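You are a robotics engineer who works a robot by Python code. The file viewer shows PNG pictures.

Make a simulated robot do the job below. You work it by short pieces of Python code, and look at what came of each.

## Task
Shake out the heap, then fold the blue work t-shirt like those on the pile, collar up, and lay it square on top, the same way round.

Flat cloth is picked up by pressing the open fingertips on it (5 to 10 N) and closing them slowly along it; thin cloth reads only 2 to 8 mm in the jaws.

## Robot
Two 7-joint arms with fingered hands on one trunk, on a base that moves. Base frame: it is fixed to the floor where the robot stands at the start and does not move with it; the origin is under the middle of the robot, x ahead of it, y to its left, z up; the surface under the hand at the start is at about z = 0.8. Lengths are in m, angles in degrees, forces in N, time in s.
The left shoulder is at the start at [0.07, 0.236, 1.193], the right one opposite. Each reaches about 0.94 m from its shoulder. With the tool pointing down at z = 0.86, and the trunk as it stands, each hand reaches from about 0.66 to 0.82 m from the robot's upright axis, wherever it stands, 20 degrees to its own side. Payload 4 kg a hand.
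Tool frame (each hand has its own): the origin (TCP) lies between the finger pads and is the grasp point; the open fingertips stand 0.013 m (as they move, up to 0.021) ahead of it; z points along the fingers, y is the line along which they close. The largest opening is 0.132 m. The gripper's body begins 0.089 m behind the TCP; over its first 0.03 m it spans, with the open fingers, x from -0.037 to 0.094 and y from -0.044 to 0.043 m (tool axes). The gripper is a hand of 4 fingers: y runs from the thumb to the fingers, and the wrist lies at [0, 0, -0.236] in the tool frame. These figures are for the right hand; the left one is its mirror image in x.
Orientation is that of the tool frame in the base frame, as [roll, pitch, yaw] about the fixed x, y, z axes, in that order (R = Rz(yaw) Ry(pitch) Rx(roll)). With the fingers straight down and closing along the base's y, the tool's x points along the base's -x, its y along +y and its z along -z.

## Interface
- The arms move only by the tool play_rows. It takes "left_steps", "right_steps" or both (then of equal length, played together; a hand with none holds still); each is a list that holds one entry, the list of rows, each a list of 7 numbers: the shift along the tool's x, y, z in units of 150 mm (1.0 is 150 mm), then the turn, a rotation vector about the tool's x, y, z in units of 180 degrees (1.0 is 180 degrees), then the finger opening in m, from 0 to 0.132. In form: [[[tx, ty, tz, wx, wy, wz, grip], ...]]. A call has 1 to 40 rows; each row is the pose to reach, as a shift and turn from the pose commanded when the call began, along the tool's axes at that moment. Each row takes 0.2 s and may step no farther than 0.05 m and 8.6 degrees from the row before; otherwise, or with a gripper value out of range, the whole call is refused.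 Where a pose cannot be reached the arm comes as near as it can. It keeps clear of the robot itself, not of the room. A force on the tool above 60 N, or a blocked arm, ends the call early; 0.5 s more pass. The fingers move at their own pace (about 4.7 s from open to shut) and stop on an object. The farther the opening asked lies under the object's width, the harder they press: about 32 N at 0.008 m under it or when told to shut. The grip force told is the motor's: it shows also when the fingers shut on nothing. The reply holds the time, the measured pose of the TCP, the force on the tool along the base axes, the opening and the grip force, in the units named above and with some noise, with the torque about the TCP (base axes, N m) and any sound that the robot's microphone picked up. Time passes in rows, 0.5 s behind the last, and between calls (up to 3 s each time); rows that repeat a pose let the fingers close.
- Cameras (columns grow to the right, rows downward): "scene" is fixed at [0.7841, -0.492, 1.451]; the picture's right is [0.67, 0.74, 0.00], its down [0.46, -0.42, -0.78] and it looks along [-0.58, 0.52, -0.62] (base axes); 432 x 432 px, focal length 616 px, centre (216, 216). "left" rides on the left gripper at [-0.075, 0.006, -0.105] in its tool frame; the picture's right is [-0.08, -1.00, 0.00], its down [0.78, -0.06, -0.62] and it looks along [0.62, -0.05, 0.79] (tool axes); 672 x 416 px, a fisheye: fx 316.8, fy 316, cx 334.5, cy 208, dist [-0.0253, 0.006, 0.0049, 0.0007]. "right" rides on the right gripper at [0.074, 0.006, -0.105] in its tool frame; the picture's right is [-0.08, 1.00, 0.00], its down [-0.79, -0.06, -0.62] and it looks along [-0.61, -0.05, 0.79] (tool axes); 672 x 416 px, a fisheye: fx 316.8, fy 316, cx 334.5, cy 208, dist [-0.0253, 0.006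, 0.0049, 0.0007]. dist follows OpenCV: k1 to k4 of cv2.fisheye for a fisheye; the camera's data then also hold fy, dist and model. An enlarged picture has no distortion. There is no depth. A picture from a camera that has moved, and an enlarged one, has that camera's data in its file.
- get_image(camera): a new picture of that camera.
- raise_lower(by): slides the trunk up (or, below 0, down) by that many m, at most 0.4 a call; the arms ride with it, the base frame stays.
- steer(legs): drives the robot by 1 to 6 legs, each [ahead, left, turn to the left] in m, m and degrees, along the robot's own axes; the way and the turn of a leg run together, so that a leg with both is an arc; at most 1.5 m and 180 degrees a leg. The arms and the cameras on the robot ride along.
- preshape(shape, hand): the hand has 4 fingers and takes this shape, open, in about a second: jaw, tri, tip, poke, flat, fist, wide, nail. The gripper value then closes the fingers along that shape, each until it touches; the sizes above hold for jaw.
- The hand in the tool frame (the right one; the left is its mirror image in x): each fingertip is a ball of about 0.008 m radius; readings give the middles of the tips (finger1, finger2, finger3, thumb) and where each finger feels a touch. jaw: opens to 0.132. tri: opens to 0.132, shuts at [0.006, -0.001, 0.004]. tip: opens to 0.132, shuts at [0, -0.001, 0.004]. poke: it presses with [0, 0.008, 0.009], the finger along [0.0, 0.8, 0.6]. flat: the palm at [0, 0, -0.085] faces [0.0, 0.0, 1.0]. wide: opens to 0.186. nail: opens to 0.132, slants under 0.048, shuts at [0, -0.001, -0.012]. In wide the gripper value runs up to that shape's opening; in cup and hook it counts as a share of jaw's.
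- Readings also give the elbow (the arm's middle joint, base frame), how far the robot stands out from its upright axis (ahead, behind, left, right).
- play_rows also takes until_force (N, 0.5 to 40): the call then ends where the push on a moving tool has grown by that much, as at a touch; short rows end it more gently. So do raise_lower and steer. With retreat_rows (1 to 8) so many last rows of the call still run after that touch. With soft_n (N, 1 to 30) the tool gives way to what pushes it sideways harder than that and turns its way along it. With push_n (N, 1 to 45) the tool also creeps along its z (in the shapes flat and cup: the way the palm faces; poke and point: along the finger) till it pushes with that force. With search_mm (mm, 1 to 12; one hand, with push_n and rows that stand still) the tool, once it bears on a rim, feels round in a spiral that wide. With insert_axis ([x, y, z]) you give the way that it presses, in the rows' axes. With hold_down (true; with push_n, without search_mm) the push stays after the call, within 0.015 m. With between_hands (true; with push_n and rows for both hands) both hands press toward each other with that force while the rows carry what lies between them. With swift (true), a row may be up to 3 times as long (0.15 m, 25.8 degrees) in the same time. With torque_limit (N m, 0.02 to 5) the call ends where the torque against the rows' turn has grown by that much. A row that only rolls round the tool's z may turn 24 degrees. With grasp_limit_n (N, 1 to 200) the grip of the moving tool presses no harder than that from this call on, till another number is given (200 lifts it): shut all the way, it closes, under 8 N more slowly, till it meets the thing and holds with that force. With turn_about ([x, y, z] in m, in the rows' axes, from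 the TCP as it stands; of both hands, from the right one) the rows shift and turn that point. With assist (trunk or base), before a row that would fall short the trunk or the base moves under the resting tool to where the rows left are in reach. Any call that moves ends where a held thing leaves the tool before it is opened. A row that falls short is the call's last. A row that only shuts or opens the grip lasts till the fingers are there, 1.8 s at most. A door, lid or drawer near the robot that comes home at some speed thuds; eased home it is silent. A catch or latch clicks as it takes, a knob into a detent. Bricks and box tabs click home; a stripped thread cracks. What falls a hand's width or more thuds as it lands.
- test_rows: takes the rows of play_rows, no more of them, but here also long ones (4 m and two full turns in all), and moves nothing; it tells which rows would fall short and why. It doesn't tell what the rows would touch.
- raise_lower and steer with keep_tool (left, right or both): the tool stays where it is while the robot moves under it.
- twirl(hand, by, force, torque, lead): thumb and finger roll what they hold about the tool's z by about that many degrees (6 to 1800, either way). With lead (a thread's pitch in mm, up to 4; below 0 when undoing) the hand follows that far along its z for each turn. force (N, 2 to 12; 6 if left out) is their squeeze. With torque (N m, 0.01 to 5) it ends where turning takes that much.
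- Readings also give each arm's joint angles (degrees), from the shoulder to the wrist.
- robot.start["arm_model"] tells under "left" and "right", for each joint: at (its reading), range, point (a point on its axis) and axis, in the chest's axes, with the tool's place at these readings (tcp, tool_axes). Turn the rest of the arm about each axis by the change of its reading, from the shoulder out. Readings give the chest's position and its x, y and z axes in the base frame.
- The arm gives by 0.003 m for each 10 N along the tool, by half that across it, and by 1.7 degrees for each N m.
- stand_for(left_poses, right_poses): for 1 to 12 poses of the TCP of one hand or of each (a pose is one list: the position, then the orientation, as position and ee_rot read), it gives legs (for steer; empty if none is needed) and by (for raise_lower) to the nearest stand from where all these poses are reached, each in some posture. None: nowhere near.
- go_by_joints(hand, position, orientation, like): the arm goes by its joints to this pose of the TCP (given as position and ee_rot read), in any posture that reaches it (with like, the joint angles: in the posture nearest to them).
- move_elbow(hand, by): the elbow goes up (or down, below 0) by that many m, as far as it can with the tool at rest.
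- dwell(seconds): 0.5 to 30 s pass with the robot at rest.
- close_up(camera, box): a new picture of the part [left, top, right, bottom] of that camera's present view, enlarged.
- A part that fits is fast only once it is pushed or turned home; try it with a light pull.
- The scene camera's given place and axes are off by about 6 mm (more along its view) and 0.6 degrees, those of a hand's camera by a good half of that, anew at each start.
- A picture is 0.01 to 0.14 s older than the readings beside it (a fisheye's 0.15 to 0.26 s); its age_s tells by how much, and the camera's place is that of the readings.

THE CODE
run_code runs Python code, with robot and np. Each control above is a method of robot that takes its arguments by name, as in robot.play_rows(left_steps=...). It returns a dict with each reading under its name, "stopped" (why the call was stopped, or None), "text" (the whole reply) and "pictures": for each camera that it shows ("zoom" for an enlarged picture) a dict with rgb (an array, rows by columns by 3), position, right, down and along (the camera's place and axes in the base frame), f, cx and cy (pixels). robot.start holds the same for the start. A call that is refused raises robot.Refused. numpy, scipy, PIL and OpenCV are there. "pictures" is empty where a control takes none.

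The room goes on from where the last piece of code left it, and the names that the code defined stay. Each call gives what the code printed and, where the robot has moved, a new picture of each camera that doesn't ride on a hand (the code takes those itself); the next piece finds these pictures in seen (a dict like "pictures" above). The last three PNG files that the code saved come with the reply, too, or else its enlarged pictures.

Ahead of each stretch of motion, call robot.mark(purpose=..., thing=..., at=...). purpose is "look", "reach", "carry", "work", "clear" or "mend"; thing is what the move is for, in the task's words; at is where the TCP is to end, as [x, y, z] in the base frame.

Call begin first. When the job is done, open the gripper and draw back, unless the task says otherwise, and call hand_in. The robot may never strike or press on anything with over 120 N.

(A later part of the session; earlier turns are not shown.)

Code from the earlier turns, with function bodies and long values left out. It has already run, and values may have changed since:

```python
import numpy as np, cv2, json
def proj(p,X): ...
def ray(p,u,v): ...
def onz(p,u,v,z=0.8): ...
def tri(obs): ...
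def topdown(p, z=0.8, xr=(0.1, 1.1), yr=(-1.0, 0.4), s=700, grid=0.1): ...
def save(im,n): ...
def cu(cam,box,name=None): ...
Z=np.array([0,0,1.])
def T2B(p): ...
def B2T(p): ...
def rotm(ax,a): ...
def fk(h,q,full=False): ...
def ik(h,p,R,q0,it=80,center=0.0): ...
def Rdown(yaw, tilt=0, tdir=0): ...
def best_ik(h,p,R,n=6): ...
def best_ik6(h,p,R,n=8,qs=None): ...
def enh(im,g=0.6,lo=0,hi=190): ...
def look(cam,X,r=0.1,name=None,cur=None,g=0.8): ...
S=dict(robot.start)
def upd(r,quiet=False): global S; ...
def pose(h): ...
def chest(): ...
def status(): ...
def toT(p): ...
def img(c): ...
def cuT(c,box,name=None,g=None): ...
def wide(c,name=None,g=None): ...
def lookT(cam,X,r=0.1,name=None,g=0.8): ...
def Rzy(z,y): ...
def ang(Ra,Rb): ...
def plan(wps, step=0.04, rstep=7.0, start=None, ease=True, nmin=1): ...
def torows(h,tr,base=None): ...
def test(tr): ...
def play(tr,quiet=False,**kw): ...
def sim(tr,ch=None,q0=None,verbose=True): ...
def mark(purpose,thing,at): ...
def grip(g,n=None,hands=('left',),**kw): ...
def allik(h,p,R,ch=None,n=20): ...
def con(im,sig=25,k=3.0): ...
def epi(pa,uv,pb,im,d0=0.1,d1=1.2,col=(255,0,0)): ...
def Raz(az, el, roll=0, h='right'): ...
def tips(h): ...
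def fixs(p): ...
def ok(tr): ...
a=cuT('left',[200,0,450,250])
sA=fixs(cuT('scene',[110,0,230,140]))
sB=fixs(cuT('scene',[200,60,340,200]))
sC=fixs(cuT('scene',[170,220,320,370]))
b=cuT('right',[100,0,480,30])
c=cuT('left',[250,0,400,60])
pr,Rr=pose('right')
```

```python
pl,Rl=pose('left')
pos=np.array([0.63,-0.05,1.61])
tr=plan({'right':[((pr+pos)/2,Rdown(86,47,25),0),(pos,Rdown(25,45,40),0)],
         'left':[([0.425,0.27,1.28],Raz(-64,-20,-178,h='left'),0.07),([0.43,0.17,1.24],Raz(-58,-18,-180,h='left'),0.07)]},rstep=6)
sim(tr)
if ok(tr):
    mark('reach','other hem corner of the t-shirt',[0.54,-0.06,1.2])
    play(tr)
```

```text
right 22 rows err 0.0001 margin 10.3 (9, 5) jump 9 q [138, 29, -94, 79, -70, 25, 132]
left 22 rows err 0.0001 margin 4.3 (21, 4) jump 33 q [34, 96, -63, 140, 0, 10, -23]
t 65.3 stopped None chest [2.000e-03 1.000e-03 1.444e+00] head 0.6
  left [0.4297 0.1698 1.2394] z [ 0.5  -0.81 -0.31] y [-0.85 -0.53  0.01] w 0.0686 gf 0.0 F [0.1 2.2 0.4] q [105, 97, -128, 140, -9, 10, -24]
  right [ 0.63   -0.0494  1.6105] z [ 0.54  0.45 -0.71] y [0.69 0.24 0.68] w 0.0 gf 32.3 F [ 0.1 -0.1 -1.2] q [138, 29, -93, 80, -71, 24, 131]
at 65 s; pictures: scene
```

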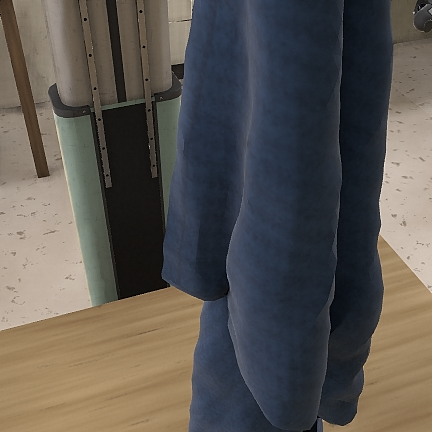

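```python
L1=wide('left'); save(enh(L1['rgb'],0.8)[::-1,::-1].copy(),'a.png')
a=cuT('left',[190,0,480,290]); save(np.hstack([enh(a['rgb'],0.8)[::-1,::-1],con(a['rgb'],k=2)[::-1,::-1]]),'b.png')
s1=fixs(img('scene')); save(cv2.resize(enh(s1['rgb'],0.6),None,fx=2,fy=2,interpolation=cv2.INTER_CUBIC),'c.png')
```

```text
at 67 s; pictures: a.png, b.png, c.png
```

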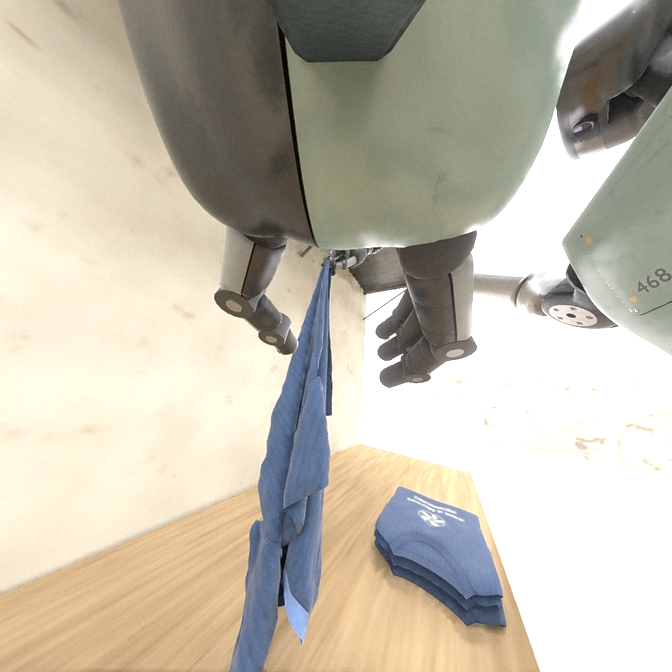

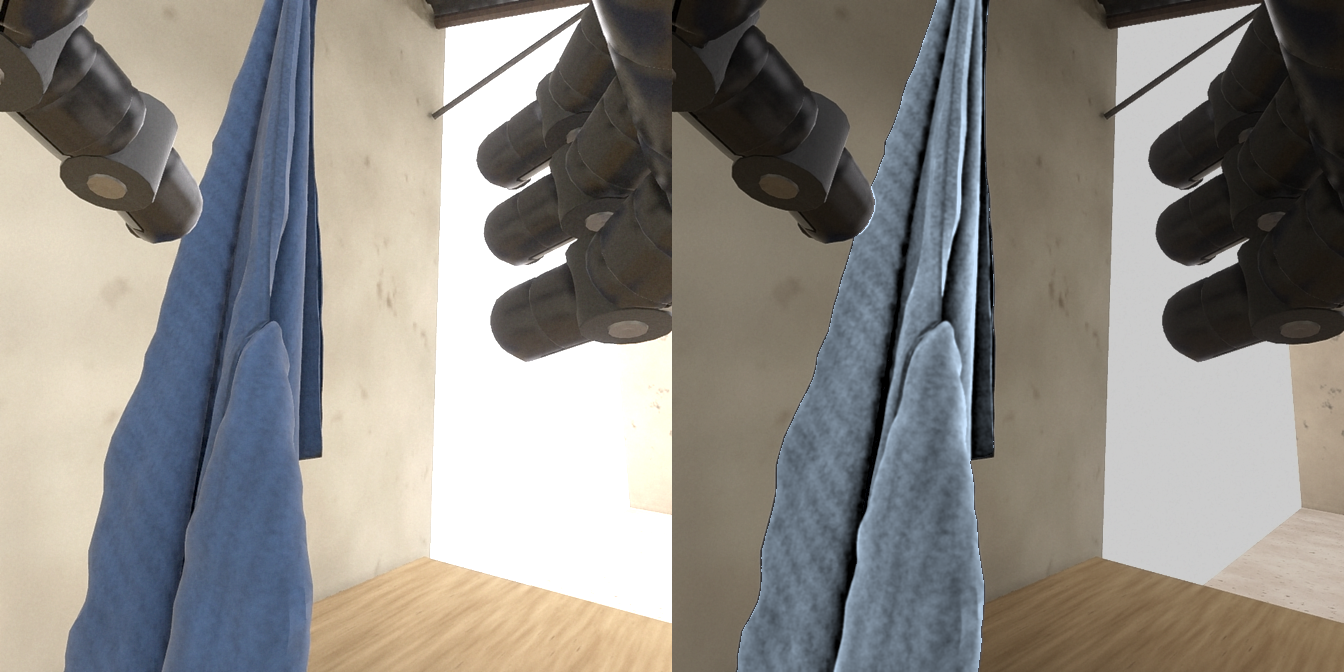

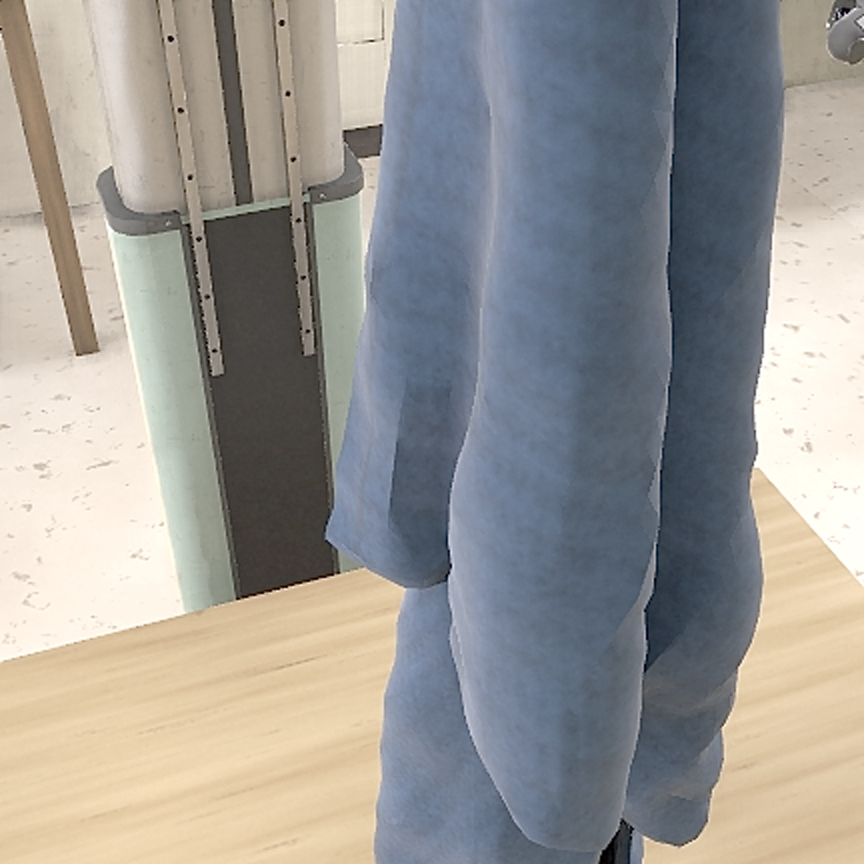

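```python
print('B',tri([(a,671-322,671-457),(s1,164,270)]))
L2=wide('left'); 
print(ray(L2,671-250,0), L2['position'])
pr,Rr=pose('right')
for uv in [(671-250,0),(671-303,671-642)]:
    d=ray(L2,*uv); 
    for dist in (0.35,0.4,0.45): print(uv,(L2['position']+d*dist/np.hypot(d[0],d[1])).round(3))
s2=fixs(img('scene')); print(np.abs(s2['rgb'].astype(int)-s1['rgb']).mean())
b=cuT('left',[250,170,420,340]); save(enh(b['rgb'],0.8)[::-1,::-1].copy(),'a.png')
R1=wide('right','b.png',0.8)
save(enh(s2['rgb'],0.6),'c.png')
```

```text
B (array([ 0.61031329, -0.10783479,  1.14928018]), [np.float64(0.007787638189664506), np.float64(0.007787638189664415)])
[ 0.51965803 -0.48020562 -0.70665274] [0.35990785 0.27137421 1.2018    ]
(421, 0) [0.617 0.034 0.852]
(421, 0) [ 0.654 -0.     0.802]
(421, 0) [ 0.69  -0.034  0.752]
(368, 29) [ 0.568 -0.01   0.872]
(368, 29) [ 0.598 -0.05   0.825]
(368, 29) [ 0.628 -0.09   0.778]
2.2801140260631003
at 68 s; pictures: a.png, b.png, c.png
```

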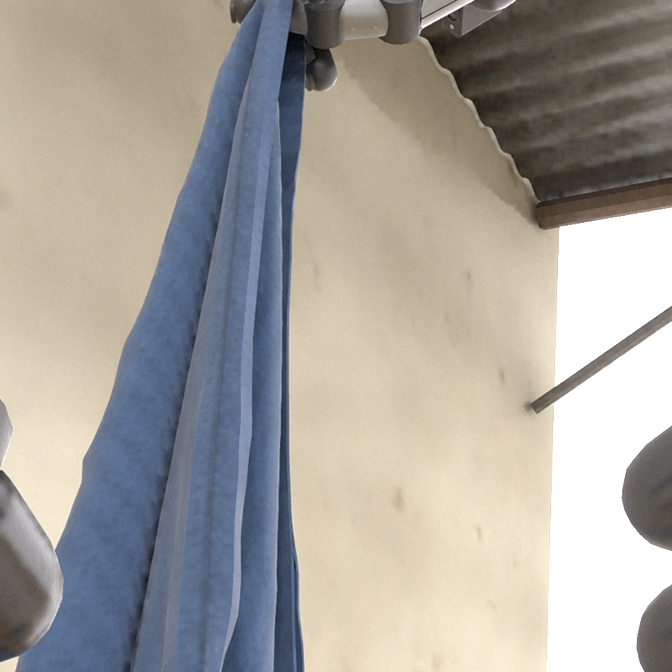

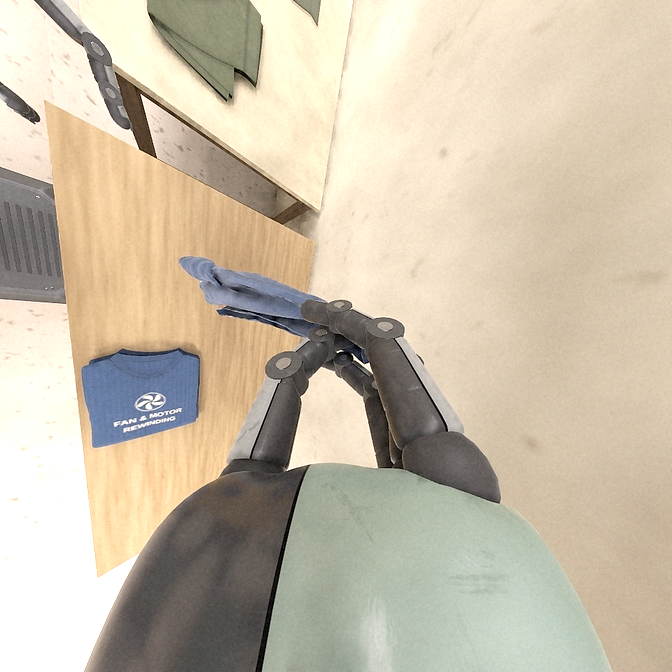

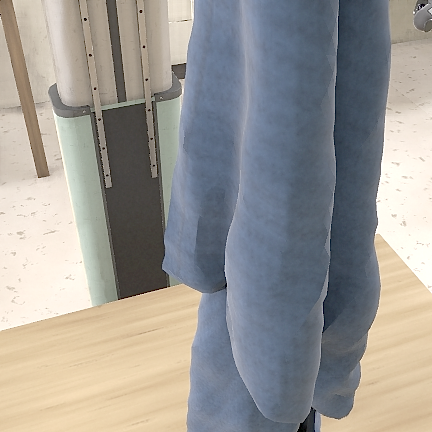

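```python
rz=cuT('right',[70,40,330,250],'a.png',0.7)
lz=cuT('left',[290,60,380,150]); save(enh(lz['rgb'],0.7)[::-1,::-1].copy(),'b.png')
sz=fixs(cuT('scene',[130,190,260,320],'c.png',0.6))
```

```text
at 68 s; pictures: a.png, b.png, c.png
```

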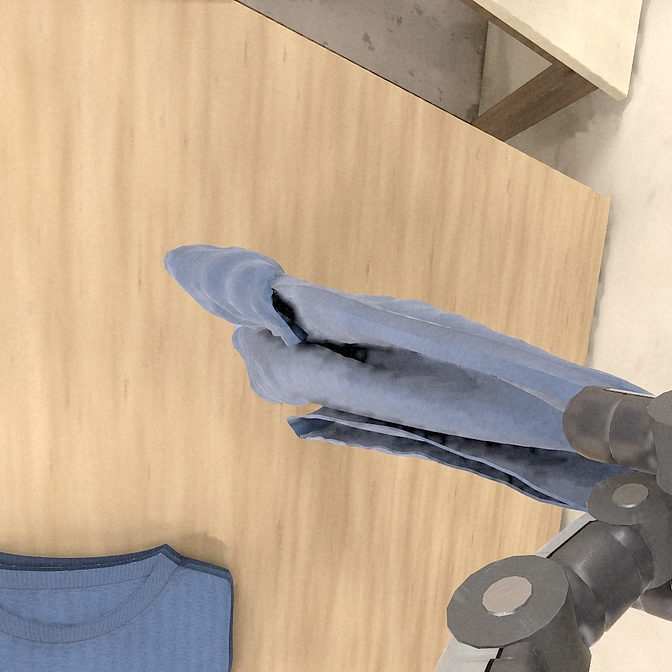

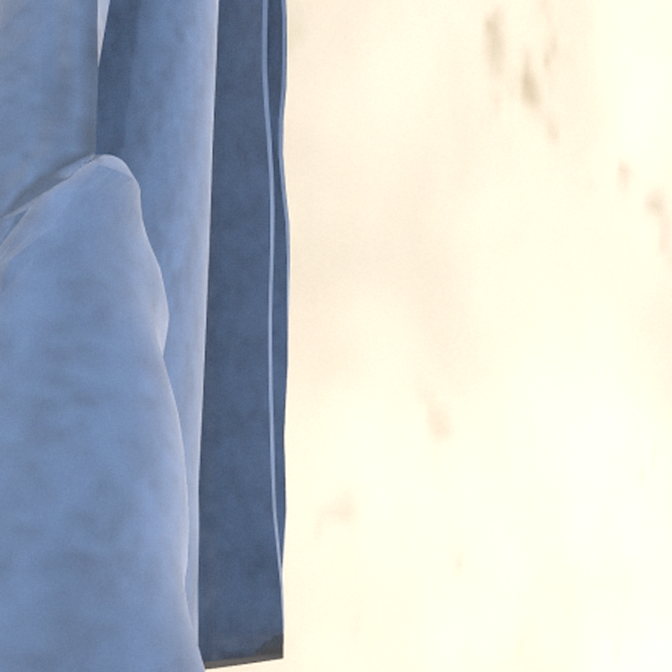

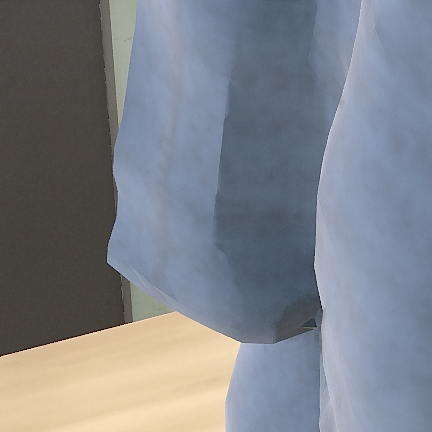

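```python
print('B rl',tri([(rz,289,421),(lz,671-283,671-657)]))
print('B rs',tri([(rz,289,421),(sz,107,262)]))
print('B ls',tri([(sz,107,262),(lz,671-283,671-657)]))
XB,_=tri([(rz,289,421),(lz,671-283,671-657),(sz,107,262)]); print(XB,_)
print(rz['position'])
for nm,uv,zs in [('sleeve tip',(165,258),(1.0,1.05,1.1)),('armpit',(275,290),(1.18,1.2)),('mid fold',(235,335),(0.85,0.9,1.0,1.15)),('mid2',(260,398),(0.85,1.0,1.15)),('flap',(325,407),(1.13,1.15))]:
    print(nm,[onz(rz,*uv,z=z).round(3).tolist() for z in zs])
print('armpit',tri([(rz,275,290),(lz,671-110,671-155)]))
print('sleeve tip',tri([(rz,165,258),(L2,671-285,671-508)]),tri([(rz,165,258),(L2,671-326,671-485)]))
print('collar',tri([(rz,235,335),(L2,671-303,671-642)]))
print('seam low',tri([(rz,325,407),(sz,265,343)]))
```

```text
B rl (array([ 0.60721009, -0.09832084,  1.14613569]), [np.float64(0.004167587003428045), np.float64(0.004167587003428121)])
B rs (array([ 0.60157011, -0.10606688,  1.14909987]), [np.float64(0.006053158374892774), np.float64(0.006053158374892851)])
B ls (array([ 0.61032077, -0.10842777,  1.14973076]), [np.float64(0.008688750324534656), np.float64(0.008688750324534648)])
[ 0.60569131 -0.10378902  1.1479804 ] [np.float64(0.0039432644352601935), np.float64(0.008779654062177605), np.float64(0.009995189988333255)]
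[ 0.54115485 -0.03190417  1.702     ]
sleeve tip [[0.525, 0.02, 1.0], [0.526, 0.016, 1.05], [0.527, 0.013, 1.1]]
armpit [[0.588, 0.002, 1.18], [0.586, 0.001, 1.2]]
mid fold [[0.581, -0.039, 0.85], [0.579, -0.038, 0.9], [0.574, -0.038, 1.0], [0.567, -0.036, 1.15]]
mid2 [[0.607, -0.111, 0.85], [0.595, -0.097, 1.0], [0.584, -0.083, 1.15]]
flap [[0.632, -0.087, 1.13], [0.628, -0.085, 1.15]]
armpit (array([5.85156853e-01, 4.11457385e-04, 1.23006187e+00]), [np.float64(0.0019323223266375508), np.float64(0.0019323223266376028)])
sleeve tip (array([0.54786861, 0.0384443 , 1.0402624 ]), [np.float64(0.030951238287161977), np.float64(0.030951238287162)]) (array([0.52870922, 0.01677776, 1.06575916]), [np.float64(0.0030609787587719175), np.float64(0.0030609787587719734)])
collar (array([ 0.58426918, -0.03696408,  0.84227457]), [np.float64(0.0032835371009753106), np.float64(0.003283537100975341)])
seam low (array([ 0.62903208, -0.08618761,  1.14414382]), [np.float64(0.0009732831151425751), np.float64(0.0009732831151426014)])
at 68 s; pictures: none, as the robot has not moved
```

```python
status()
XB=np.array([0.607,-0.098,1.146])
for az,el in [(20,-10),(10,-10),(20,-25),(10,-25)]:
    RG=Raz(az,el,-180,h='left'); d=np.array([np.cos(np.radians(az)),np.sin(np.radians(az)),0])
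    g=XB+0.016*d+0.010*RG[:,1]+Z*0.022
    tr=plan({'left':[([0.46,0.02,1.20],Raz(-20,-15,-180,h='left'),0.04),(g-0.075*d,RG,0.04),(g,RG,0.04)]})
    print(az,el,end=' '); sim(tr); print(ok(tr))
```

```text
t 65.3 stopped None chest [2.000e-03 1.000e-03 1.444e+00] head 0.6
  left [0.4297 0.1698 1.2394] z [ 0.5  -0.81 -0.31] y [-0.85 -0.53  0.01] w 0.0686 gf 0.0 F [0.1 2.2 0.4] q [105, 97, -128, 140, -9, 10, -24]
  right [ 0.63   -0.0494  1.6105] z [ 0.54  0.45 -0.71] y [0.69 0.24 0.68] w 0.0 gf 32.3 F [ 0.1 -0.1 -1.2] q [138, 29, -93, 80, -71, 24, 131]
20 -10 left 15 rows err 0.1202 margin 0.6 (1, 4) jump 36 q [25, -22, -60, 61, 83, -19, -98]
left hand would fall short: row 2, 3, 4, 5, 6, 7, 8, 9, 10, 11, 12, 13, 14, 15 (row 2: joint 4 at its end (1 is at the shoulder); short by 0.016 m and 4.0 degrees; another posture of the arm reaches the last pose; with assist the robot looks for a place from which the rows are in reach)
False
10 -10 left 13 rows err 0.0734 margin 0.6 (1, 4) jump 36 q [20, -22, -59, 76, 75, -20, -103]
left hand would fall short: row 2, 3, 4, 5, 6, 7, 8, 9, 10, 11, 12, 13 (row 2: joint 4 at its end (1 is at the shoulder); short by 0.017 m and 5.0 degrees; another posture of the arm reaches the last pose; with assist the robot looks for a place from which the rows are in reach)
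False
20 -25 left 15 rows err 0.1641 margin 0.6 (1, 4) jump 36 q [29, -22, -54, 66, 83, -34, -110]
left hand would fall short: row 2, 3, 4, 5, 6, 7, 8, 9, 10, 11, 12, 13, 14, 15 (row 2: joint 4 at its end (1 is at the shoulder); short by 0.016 m and 4.0 degrees; another posture of the arm reaches the last pose; with assist the robot looks for a place from which the rows are in reach)
False
10 -25 left 14 rows err 0.0734 margin 0.6 (1, 4) jump 36 q [27, -22, -59, 77, 83, -40, -112]
left hand would fall short: row 2, 3, 4, 5, 6, 7, 8, 9, 10, 11, 12, 13, 14 (row 2: joint 4 at its end (1 is at the shoulder); short by 0.015 m and 4.0 degrees; another posture of the arm reaches the last pose; with assist the robot looks for a place from which the rows are in reach)
False
at 68 s; pictures: scene
```

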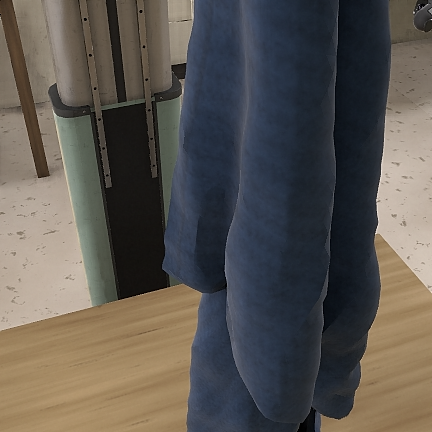

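```python
for v in (-0.03,0.03,0.09):
  for az in (0,20):
    RG=Raz(az,-10,-180,h='left'); d=np.array([np.cos(np.radians(az)),np.sin(np.radians(az)),0])
    g=np.array([0.62,v,1.24])
    tr=plan({'left':[([0.52,(0.17+v)/2,1.24],Raz((az-58)/2,-15,-180,h='left'),0.04),(g-0.06*d,RG,0.04),(g,RG,0.04)]})
    print(v,az,end=' '); sim(tr)
pr,Rr=pose('right')
for pos,yaw,tilt,tdir in [([0.60,0.06,1.68],10,50,65),([0.58,0.05,1.68],0,50,75),([0.57,0.03,1.68],0,50,85),([0.6,0.06,1.68],25,50,45),([0.6,0.1,1.68],10,55,65)]:
    tr=plan({'right':[(pos,Rdown(yaw,tilt,tdir),0)]}); print(pos,yaw,tilt,tdir,end=' '); sim(tr); print(ok(tr))
```

```text
-0.03 0 left 11 rows err 0.0 margin 1.6 (2, 4) jump 38 q [17, -8, -55, 107, 68, -35, -117]
-0.03 20 left 14 rows err 0.0467 margin 0.6 (2, 4) jump 41 q [20, -22, -53, 88, 83, -18, -120]
0.03 0 left 11 rows err 0.0 margin 1.9 (2, 4) jump 37 q [15, -1, -50, 115, 63, -39, -116]
0.03 20 left 14 rows err 0.0177 margin 0.6 (2, 4) jump 40 q [14, -21, -47, 100, 77, -17, -126]
0.09 0 left 11 rows err 0.0001 margin 2.1 (3, 4) jump 34 q [13, 8, -45, 122, 57, -44, -110]
0.09 20 left 14 rows err 0.0164 margin 0.6 (2, 4) jump 35 q [11, -15, -42, 109, 73, -22, -128]
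[0.6, 0.06, 1.68] 10 50 65 right 6 rows err 0.0001 margin 11.9 (5, 5) jump 5 q [136, 15, -85, 57, -72, 39, 148]
True
[0.58, 0.05, 1.68] 0 50 75 right 8 rows err 0.0001 margin 8.7 (7, 5) jump 5 q [135, 15, -86, 53, -75, 48, 157]
True
[0.57, 0.03, 1.68] 0 50 85 right 9 rows err 0.0001 margin 8.6 (8, 5) jump 6 q [139, 14, -98, 47, -75, 66, 154]
True
[0.6, 0.06, 1.68] 25 50 45 right 5 rows err 0.0001 margin 13.2 (0, 5) jump 3 q [140, 16, -87, 69, -70, 25, 138]
True
[0.6, 0.1, 1.68] 10 55 65 right 6 rows err 0.0001 margin 12.8 (5, 5) jump 5 q [129, 14, -74, 60, -71, 28, 151]
True
at 68 s; pictures: scene
```

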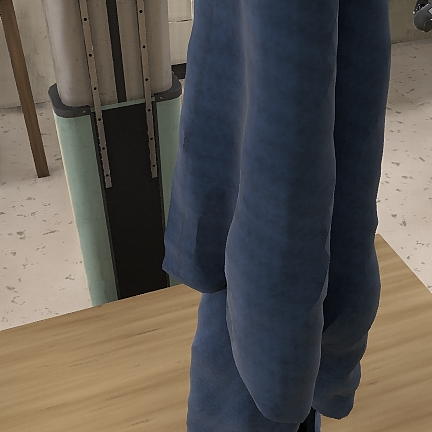

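```python
pos=[0.62,0.05,1.675]
tr=plan({'right':[(pos,Rdown(3,52,65),0)]},step=0.025,rstep=4.5); sim(tr)
if ok(tr):
    mark('work','blue work t-shirt',pos); play(tr)
```

```text
right 10 rows err 0.0001 margin 11.1 (9, 5) jump 3 q [132, 16, -82, 55, -73, 37, 152]
t 70.2 stopped None chest [2.000e-03 1.000e-03 1.444e+00] head 0.6
  left [0.4295 0.1702 1.2393] z [ 0.5  -0.81 -0.31] y [-0.85 -0.53  0.01] w 0.0686 gf 0.1 F [0.2 2.  0.5] q [105, 97, -129, 140, -9, 10, -24]
  right [0.6197 0.0504 1.6742] z [ 0.33  0.72 -0.62] y [ 0.92 -0.11  0.37] w 0.0 gf 31.7 F [ 0.  -0.3 -1.7] q [132, 16, -82, 56, -73, 37, 152]
at 70 s; pictures: scene
```

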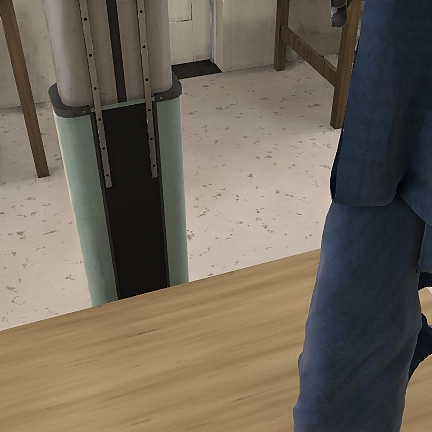

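```python
R1=wide('right','a.png',0.8)
L1=wide('left'); save(enh(L1['rgb'],0.8)[::-1,::-1].copy(),'b.png')
s1=fixs(img('scene')); save(enh(s1['rgb'],0.6),'c.png')
```

```text
at 72 s; pictures: a.png, b.png, c.png
```

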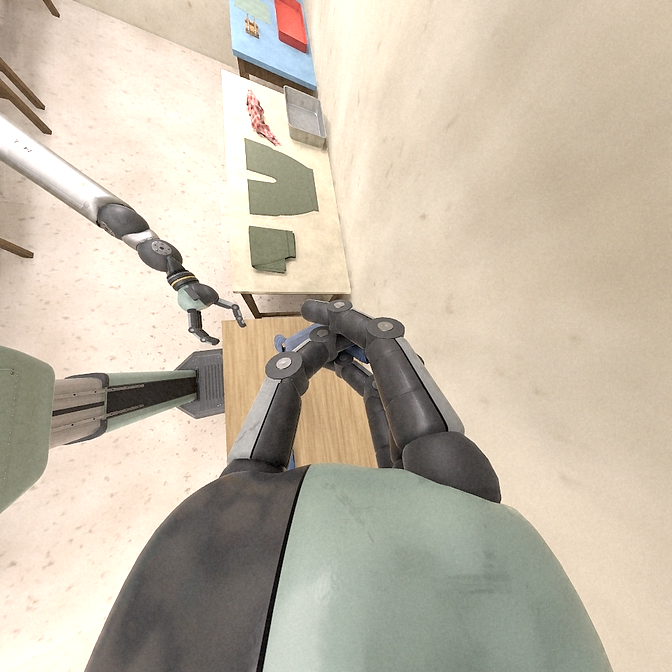

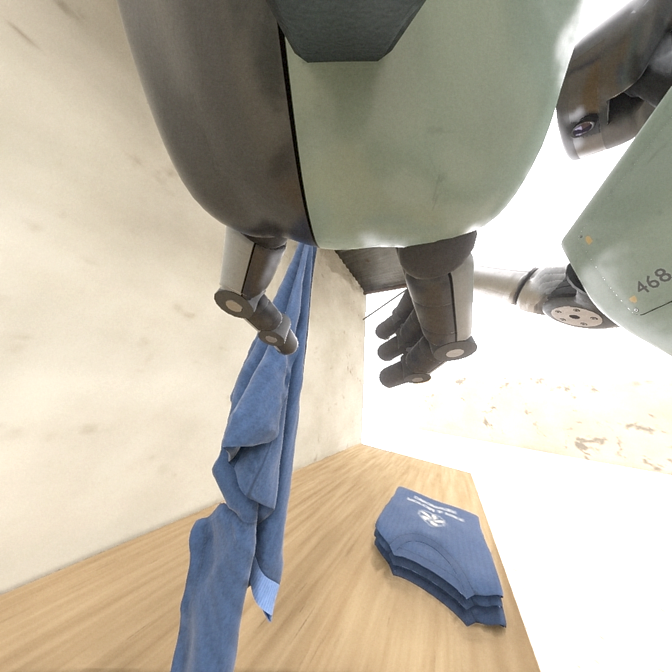

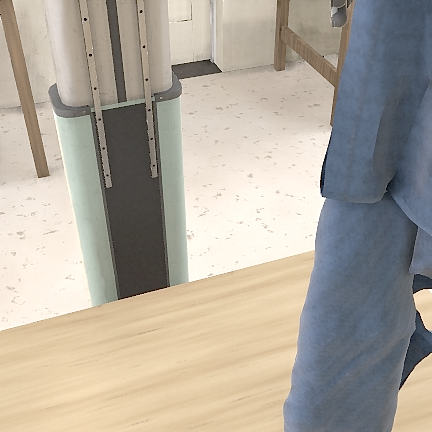

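```python
rz=cuT('right',[190,170,330,310],'a.png',0.7)
lz=cuT('left',[290,0,500,210]); save(enh(lz['rgb'],0.7)[::-1,::-1].copy(),'b.png')
sz=fixs(cuT('scene',[290,100,432,242],'c.png',0.6))
```

```text
at 72 s; pictures: a.png, b.png, c.png
```

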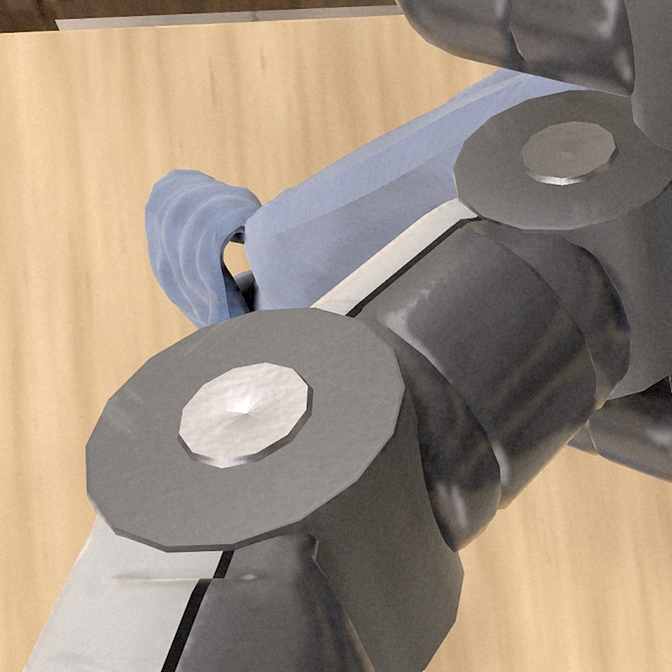

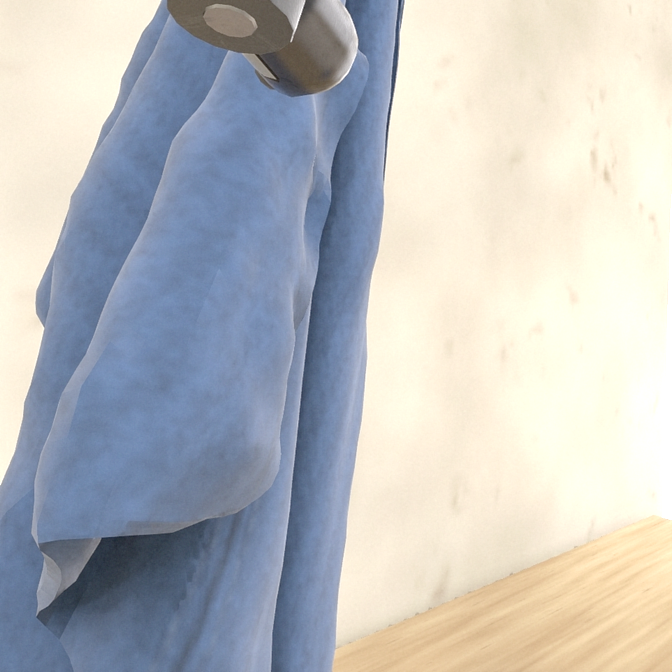

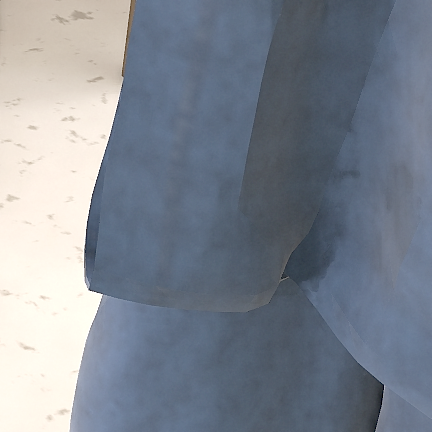

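```python
pr,Rr=pose('right')
def azel(R): z=R[:,2]; return np.degrees(np.arctan2(z[1],z[0])),np.degrees(np.arcsin(z[2]))
def rollof(R,h):
    az,el=azel(R); R0=Raz(az,el,0,h); M=R0.T@R; return np.degrees(np.arctan2(M[1,0],M[0,0]))
print(azel(Rr),rollof(Rr,'right'))
for pos,az,el,roll in [([0.64,-0.08,1.675],-20,-30,-60),([0.64,-0.08,1.675],-25,-20,-70),([0.66,-0.10,1.675],-30,-25,-75),([0.66,-0.06,1.675],-20,-20,-60)]:
    tr=plan({'right':[(pos,Raz(az,el,roll),0)]}); print(pos,az,el,roll,end=' '); sim(tr); print(ok(tr))
```

```text
(np.float64(65.29222540245202), np.float64(-37.99221359353746)) -27.989664380046875
[0.64, -0.08, 1.675] -20 -30 -60 right 12 rows err 0.1614 margin 0.6 (4, 7) jump 6 q [147, 4, -99, 69, -83, -8, 171]
right hand would fall short: row 6, 7, 8, 9, 10, 11, 12 (row 6: joint 5, 7 at its end (1 is at the shoulder); short by 0.004 m and 3.0 degrees; another posture of the arm reaches the last pose; with assist the robot looks for a place from which the rows are in reach)
False
[0.64, -0.08, 1.675] -25 -20 -70 right 13 rows err 0.1581 margin 0.6 (5, 7) jump 7 q [149, 1, -105, 76, -83, -14, 171]
right hand would fall short: row 7, 8, 9, 10, 11, 12, 13 (row 7: joint 5, 7 at its end (1 is at the shoulder); short by 0.007 m and 5.0 degrees; another posture of the arm reaches the last pose; with assist the robot looks for a place from which the rows are in reach)
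False
[0.66, -0.1, 1.675] -30 -25 -75 right 13 rows err 0.1111 margin 0.6 (6, 7) jump 6 q [149, -3, -113, 63, -83, -4, 171]
right hand would fall short: row 8, 9, 10, 11, 12, 13 (row 8: joint 5, 7 at its end (1 is at the shoulder); short by 0.006 m and 4.0 degrees; another posture of the arm reaches the last pose; with assist the robot looks for a place from which the rows are in reach)
False
[0.66, -0.06, 1.675] -20 -20 -60 right 12 rows err 0.1986 margin 0.6 (4, 7) jump 8 q [137, 2, -86, 70, -83, -33, 171]
right hand would fall short: row 6, 7, 8, 9, 10, 11, 12 (row 6: joint 5, 7 at its end (1 is at the shoulder); short by 0.005 m and 4.0 degrees; another posture of the arm reaches the last pose; with assist the robot looks for a place from which the rows are in reach)
False
at 72 s; pictures: scene
```

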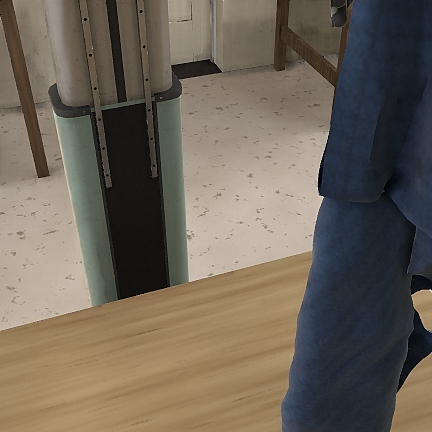

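```python
for v in (-0.04,0.0):
  for az,el,roll in [(-15,-10,-85),(-25,-10,-95),(-35,-10,-105),(-25,0,-90),(-25,-20,-105),(-35,0,-100)]:
    pos=[0.66,v,1.68]
    tr=plan({'right':[([0.64,v,1.68],Raz((65+az)/2,(el-30)/2,(roll-60)/2),0),(pos,Raz(az,el,roll),0)]}); print(pos,az,el,roll,end=' '); sim(tr)
```

```text
[0.66, -0.04, 1.68] -15 -10 -85 right 14 rows err 0.0569 margin 0.6 (11, 7) jump 7 q [146, 4, -103, 83, -83, -24, 171]
[0.66, -0.04, 1.68] -25 -10 -95 right 15 rows err 0.0402 margin 0.6 (12, 7) jump 7 q [152, -8, -117, 74, -83, -11, 171]
[0.66, -0.04, 1.68] -35 -10 -105 right 16 rows err 0.0206 margin 0.6 (11, 5) jump 8 q [154, -22, -133, 61, -83, 5, 169]
[0.66, -0.04, 1.68] -25 0 -90 right 16 rows err 0.1166 margin 0.6 (11, 7) jump 8 q [146, -6, -111, 79, -83, -30, 171]
[0.66, -0.04, 1.68] -25 -20 -105 right 15 rows err 0.0061 margin 0.6 (12, 5) jump 8 q [154, -10, -121, 65, -83, 3, 160]
[0.66, -0.04, 1.68] -35 0 -100 right 17 rows err 0.0767 margin 0.6 (11, 7) jump 8 q [151, -20, -128, 67, -83, -12, 171]
[0.66, 0.0, 1.68] -15 -10 -85 right 14 rows err 0.0604 margin 0.6 (10, 7) jump 7 q [145, -2, -102, 76, -83, -24, 171]
[0.66, 0.0, 1.68] -25 -10 -95 right 15 rows err 0.0375 margin 0.6 (11, 7) jump 7 q [151, -15, -118, 65, -83, -9, 171]
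[0.66, 0.0, 1.68] -35 -10 -105 right 16 rows err 0.081 margin 0.6 (11, 5) jump 10 q [146, -22, -122, 43, -83, -7, 160]
[0.66, 0.0, 1.68] -25 0 -90 right 16 rows err 0.1361 margin 0.6 (10, 7) jump 8 q [141, -12, -103, 69, -83, -37, 171]
[0.66, 0.0, 1.68] -25 -20 -105 right 15 rows err 0.0141 margin 0.6 (12, 5) jump 8 q [152, -17, -122, 55, -83, 6, 158]
[0.66, 0.0, 1.68] -35 0 -100 right 17 rows err 0.0932 margin 0.6 (11, 7) jump 9 q [145, -22, -121, 53, -83, -18, 171]
at 72 s; pictures: none, as the robot has not moved
```

```python
done=False
for pos,az,el,roll in [([0.66,-0.04,1.68],-24,-20,-105),([0.66,-0.05,1.68],-22,-20,-106),([0.66,-0.06,1.68],-20,-20,-106),([0.66,-0.06,1.68],-16,-20,-104)]:
    tr=plan({'right':[([0.64,-0.02,1.68],Raz((65+az)/2,-27,-82),0),(pos,Raz(az,el,roll),0)]},rstep=6)
    print(pos,az,el,roll,end=' '); sim(tr)
    if ok(tr):
        mark('work','blue work t-shirt',pos); play(tr); break
```

```text
[0.66, -0.04, 1.68] -24 -20 -105 right 16 rows err 0.0052 margin 0.6 (13, 5) jump 7 q [154, -9, -120, 66, -83, 2, 160]
t 76.1 stopped None chest [2.000e-03 1.000e-03 1.444e+00] head 0.6
  left [0.4298 0.17   1.2397] z [ 0.5  -0.81 -0.31] y [-0.85 -0.53  0.01] w 0.0686 gf 0.1 F [0.5 1.8 0.5] q [105, 97, -128, 140, -9, 10, -24]
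  right [ 0.6601 -0.0399  1.6804] z [ 0.86 -0.38 -0.34] y [0.4  0.1  0.91] w 0.0 gf 32.5 F [ 0.1  0.3 -1.6] q [156, -9, -122, 68, -82, 4, 161]
at 76 s; pictures: scene
```

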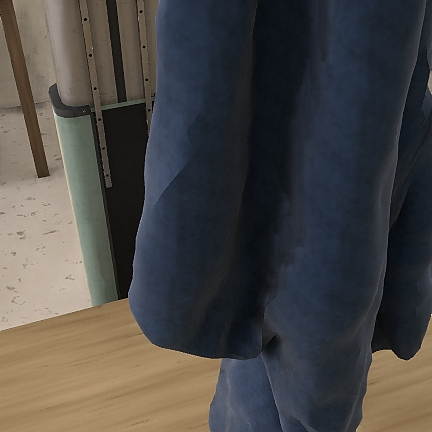

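```python
R1=wide('right','a.png',0.8)
lz=cuT('left',[230,0,480,250]); save(enh(lz['rgb'],0.7)[::-1,::-1].copy(),'b.png')
s1=fixs(img('scene')); save(enh(s1['rgb'],0.6),'c.png')
```

```text
at 78 s; pictures: a.png, b.png, c.png
```

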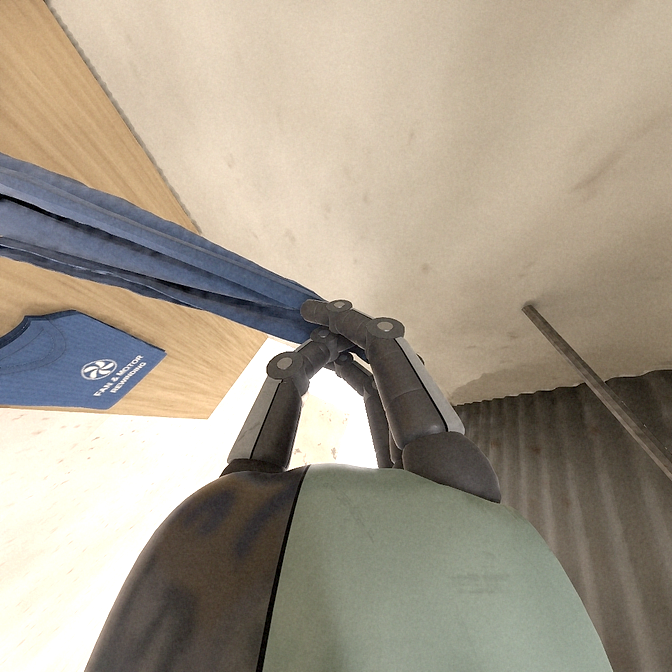

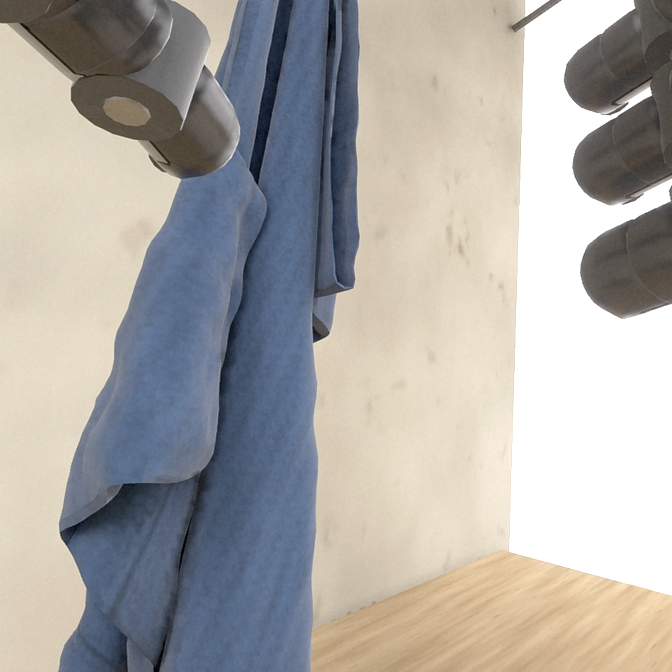

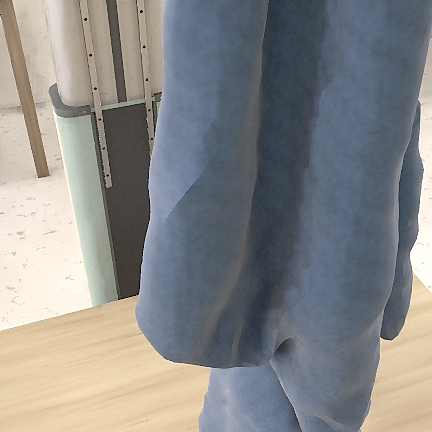

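```python
l1=cuT('left',[290,70,400,180]); save(enh(l1['rgb'],0.7)[::-1,::-1].copy(),'a.png')
rz=cuT('right',[0,30,160,200],'b.png',0.7)
s1=fixs(img('scene')); save(enh(s1['rgb'],0.6),'c.png')
```

```text
at 79 s; pictures: a.png, b.png, c.png
```

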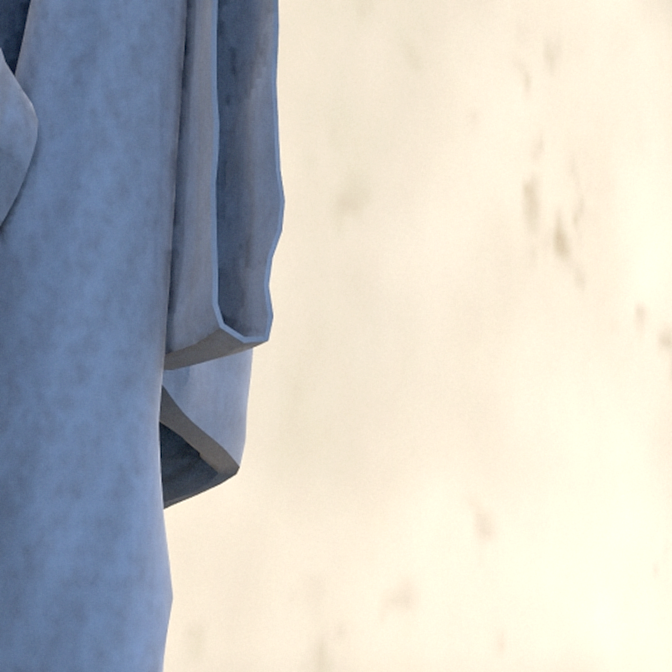

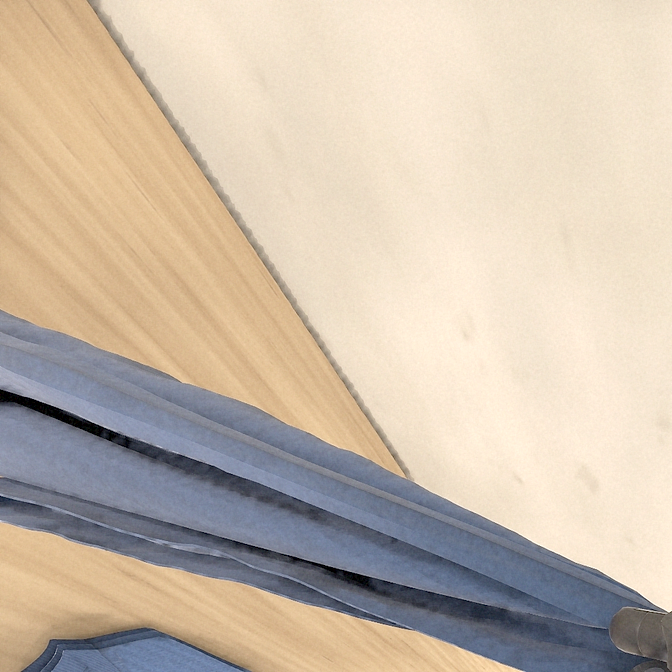

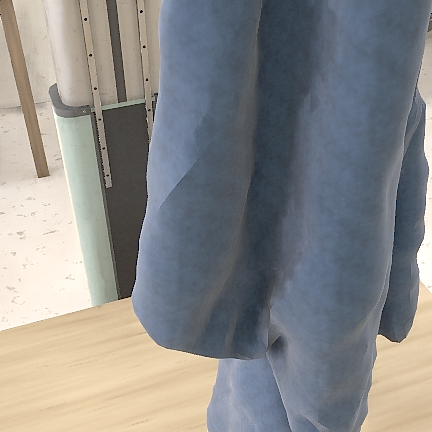

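```python
n=np.cross(ray(rz,0,508),ray(rz,170,552)); d=ray(l1,671-245,671-335)
t=((rz['position']-l1['position'])@n)/(d@n); XB=l1['position']+t*d; print(XB,t,np.degrees(np.arctan2(d[1],d[0])))
for az,el in [(-10,-10),(-20,-10),(-20,-20),(-30,-15)]:
    RG=Raz(az,el,-180,h='left'); dd=np.array([np.cos(np.radians(az)),np.sin(np.radians(az)),0])
    g=XB+0.016*dd+0.008*RG[:,1]+Z*0.022
    tr=plan({'left':[([0.50,0.04,1.24],Raz(-42,-15,-180,h='left'),0.04),(g-0.075*dd,RG,0.04),(g,RG,0.04)]})
    print(az,el,end=' '); sim(tr); print(ok(tr))
```

```text
[0.57338793 0.00593708 1.22362586] 0.3417698777091505 -51.286122912506656
-10 -10 left 12 rows err 0.0001 margin 2.9 (1, 4) jump 34 q [15, 5, -55, 122, 58, -45, -110]
True
-20 -10 left 10 rows err 0.0 margin 2.8 (1, 4) jump 34 q [23, 22, -58, 125, 38, -51, -82]
True
-20 -20 left 10 rows err 0.0 margin 2.7 (5, 4) jump 34 q [27, 21, -55, 127, 29, -67, -75]
True
-30 -15 left 9 rows err 0.0 margin 2.3 (2, 4) jump 34 q [40, 39, -64, 127, 4, -53, -37]
True
at 79 s; pictures: scene
```

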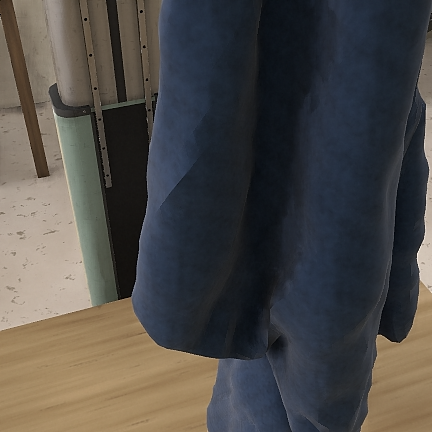

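```python
az=-22; RG=Raz(az,-12,-180,h='left'); dd=np.array([np.cos(np.radians(az)),np.sin(np.radians(az)),0])
pre=np.array([0.598,-0.025,1.248])-0.095*dd
tr=plan({'left':[([0.475,0.085,1.245],Raz(-46,-15,-180,h='left'),0.04),(pre,RG,0.04)]},step=0.03,rstep=5); sim(tr)
if ok(tr):
    mark('reach','other hem corner of the t-shirt',[0.61,-0.03,1.248]); play(tr)
    l2=cuT('left',[230,20,440,230]); save(enh(l2['rgb'],0.7)[::-1,::-1].copy(),'a.png')
```

```text
left 10 rows err 0.0001 margin 0.6 (4, 4) jump 34 q [13, 24, -60, 139, 50, -52, -99]
t 81.3 stopped None chest [0.002 0.    1.444] head 0.6
  left [0.509  0.0106 1.2476] z [ 0.91 -0.37 -0.21] y [-0.37 -0.93  0.  ] w 0.0387 gf 0.0 F [0.  1.8 0.6] q [51, 31, -102, 138, 84, -56, -90]
  right [ 0.6598 -0.0402  1.6807] z [ 0.86 -0.38 -0.34] y [0.4  0.1  0.91] w 0.0 gf 31.8 F [-0.1 -0.  -1.6] q [156, -9, -122, 68, -82, 4, 161]
at 81 s; pictures: scene, a.png
```

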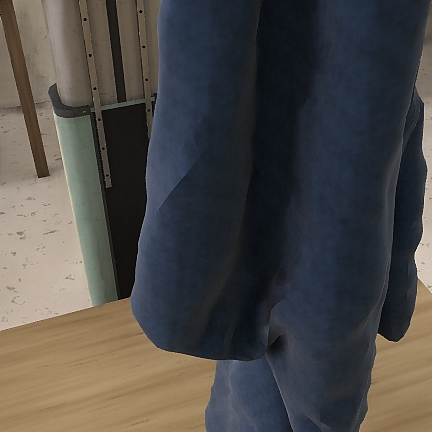

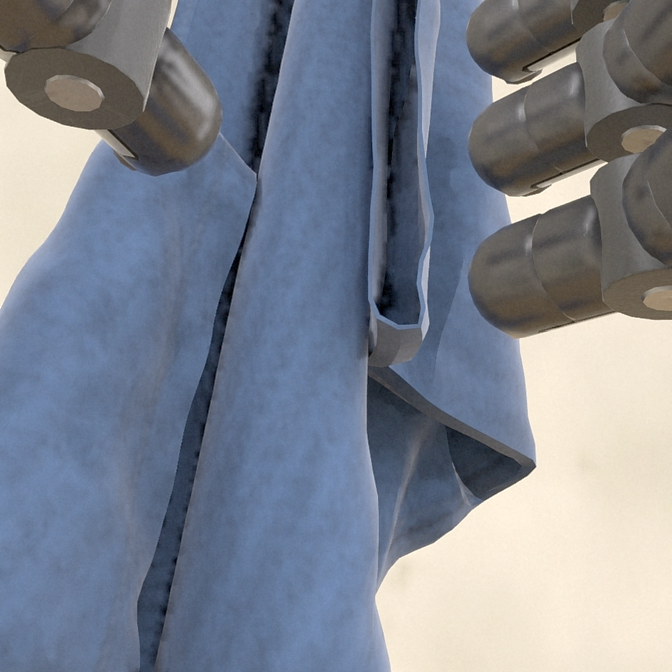

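```python
F=lambda u,v:(671-u,671-v)
pl,Rl=pose('left')
for nm,a_,b_ in [('Bl',(221,326),(375,318)),('Br',(267,340),(424,329)),('kink',(284,203),(433,225)),('low fold',(238,468),(535,463)),('armpit',(37,125),(255,178))]:
    X,res=tri([(l1,*F(*a_)),(l2,*F(*b_))]); print(nm,X.round(4),np.round(res,4),(Rl.T@(X-pl)).round(4))
# right-hand outline of the middle fold in both views
X,res=tri([(l1,*F(165,365)),(l2,*F(368,340))]); print('mid fold edge',X.round(4),np.round(res,4),(Rl.T@(X-pl)).round(4))
print(S['left_fingertips'])
```

```text
Bl [ 0.6176 -0.0416  1.2328] [0.0036 0.0036] [0.0105 0.0077 0.1207]
Br [ 0.6146 -0.055   1.2312] [0.0037 0.0037] [0.0094 0.0213 0.1232]
kink [ 0.6153 -0.0572  1.2619] [0.0027 0.0027] [0.0397 0.0231 0.1183]
low fold [ 0.6826 -0.1341  1.2026] [0.0037 0.0037] [0.0006 0.0691 0.2198]
armpit [ 0.6523 -0.0111  1.2751] [0.0055 0.0055] [ 0.0563 -0.0335  0.1322]
mid fold edge [ 0.6369 -0.0473  1.2268] [0.0065 0.0065] [0.0088 0.0058 0.1415]
[[-0.0234, 0.0281, 0.0072], [-0.0004, 0.0281, 0.0058], [0.0229, 0.0282, 0.0047], [-0.0004, -0.03, 0.0041]]
at 81 s; pictures: none, as the robot has not moved
```

```python
g=pl+Rl@np.array([0.030,0.023,0.133])
m=pl+Rl@np.array([0.024,0.021,0.08])
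tr=plan({'left':[(m,Rl,0.039),(g,Rl,0.039)]},step=0.025); sim(tr)
if ok(tr):
    mark('reach','other hem corner of the t-shirt',g); play(tr)
    l3=cuT('left',[230,60,440,270]); save(enh(l3['rgb'],0.7)[::-1,::-1].copy(),'a.png')
```

```text
left 7 rows err 0.0001 margin 7.3 (0, 4) jump 31 q [33, 17, -61, 115, 30, -54, -71]
t 84.3 stopped None chest [3.000e-03 1.000e-03 1.443e+00] head 0.6
  left [ 0.6278 -0.0622  1.2503] z [ 0.91 -0.37 -0.2 ] y [-0.38 -0.93  0.  ] w 0.0387 gf 0.2 F [0.3 1.9 0.3] q [52, 25, -81, 115, 33, -59, -50]
  right [ 0.66   -0.0402  1.6805] z [ 0.86 -0.38 -0.34] y [0.4  0.1  0.91] w 0.0 gf 32.1 F [ 0.2  0.4 -1.2] q [156, -9, -122, 68, -82, 4, 161]
at 84 s; pictures: scene, a.png
```

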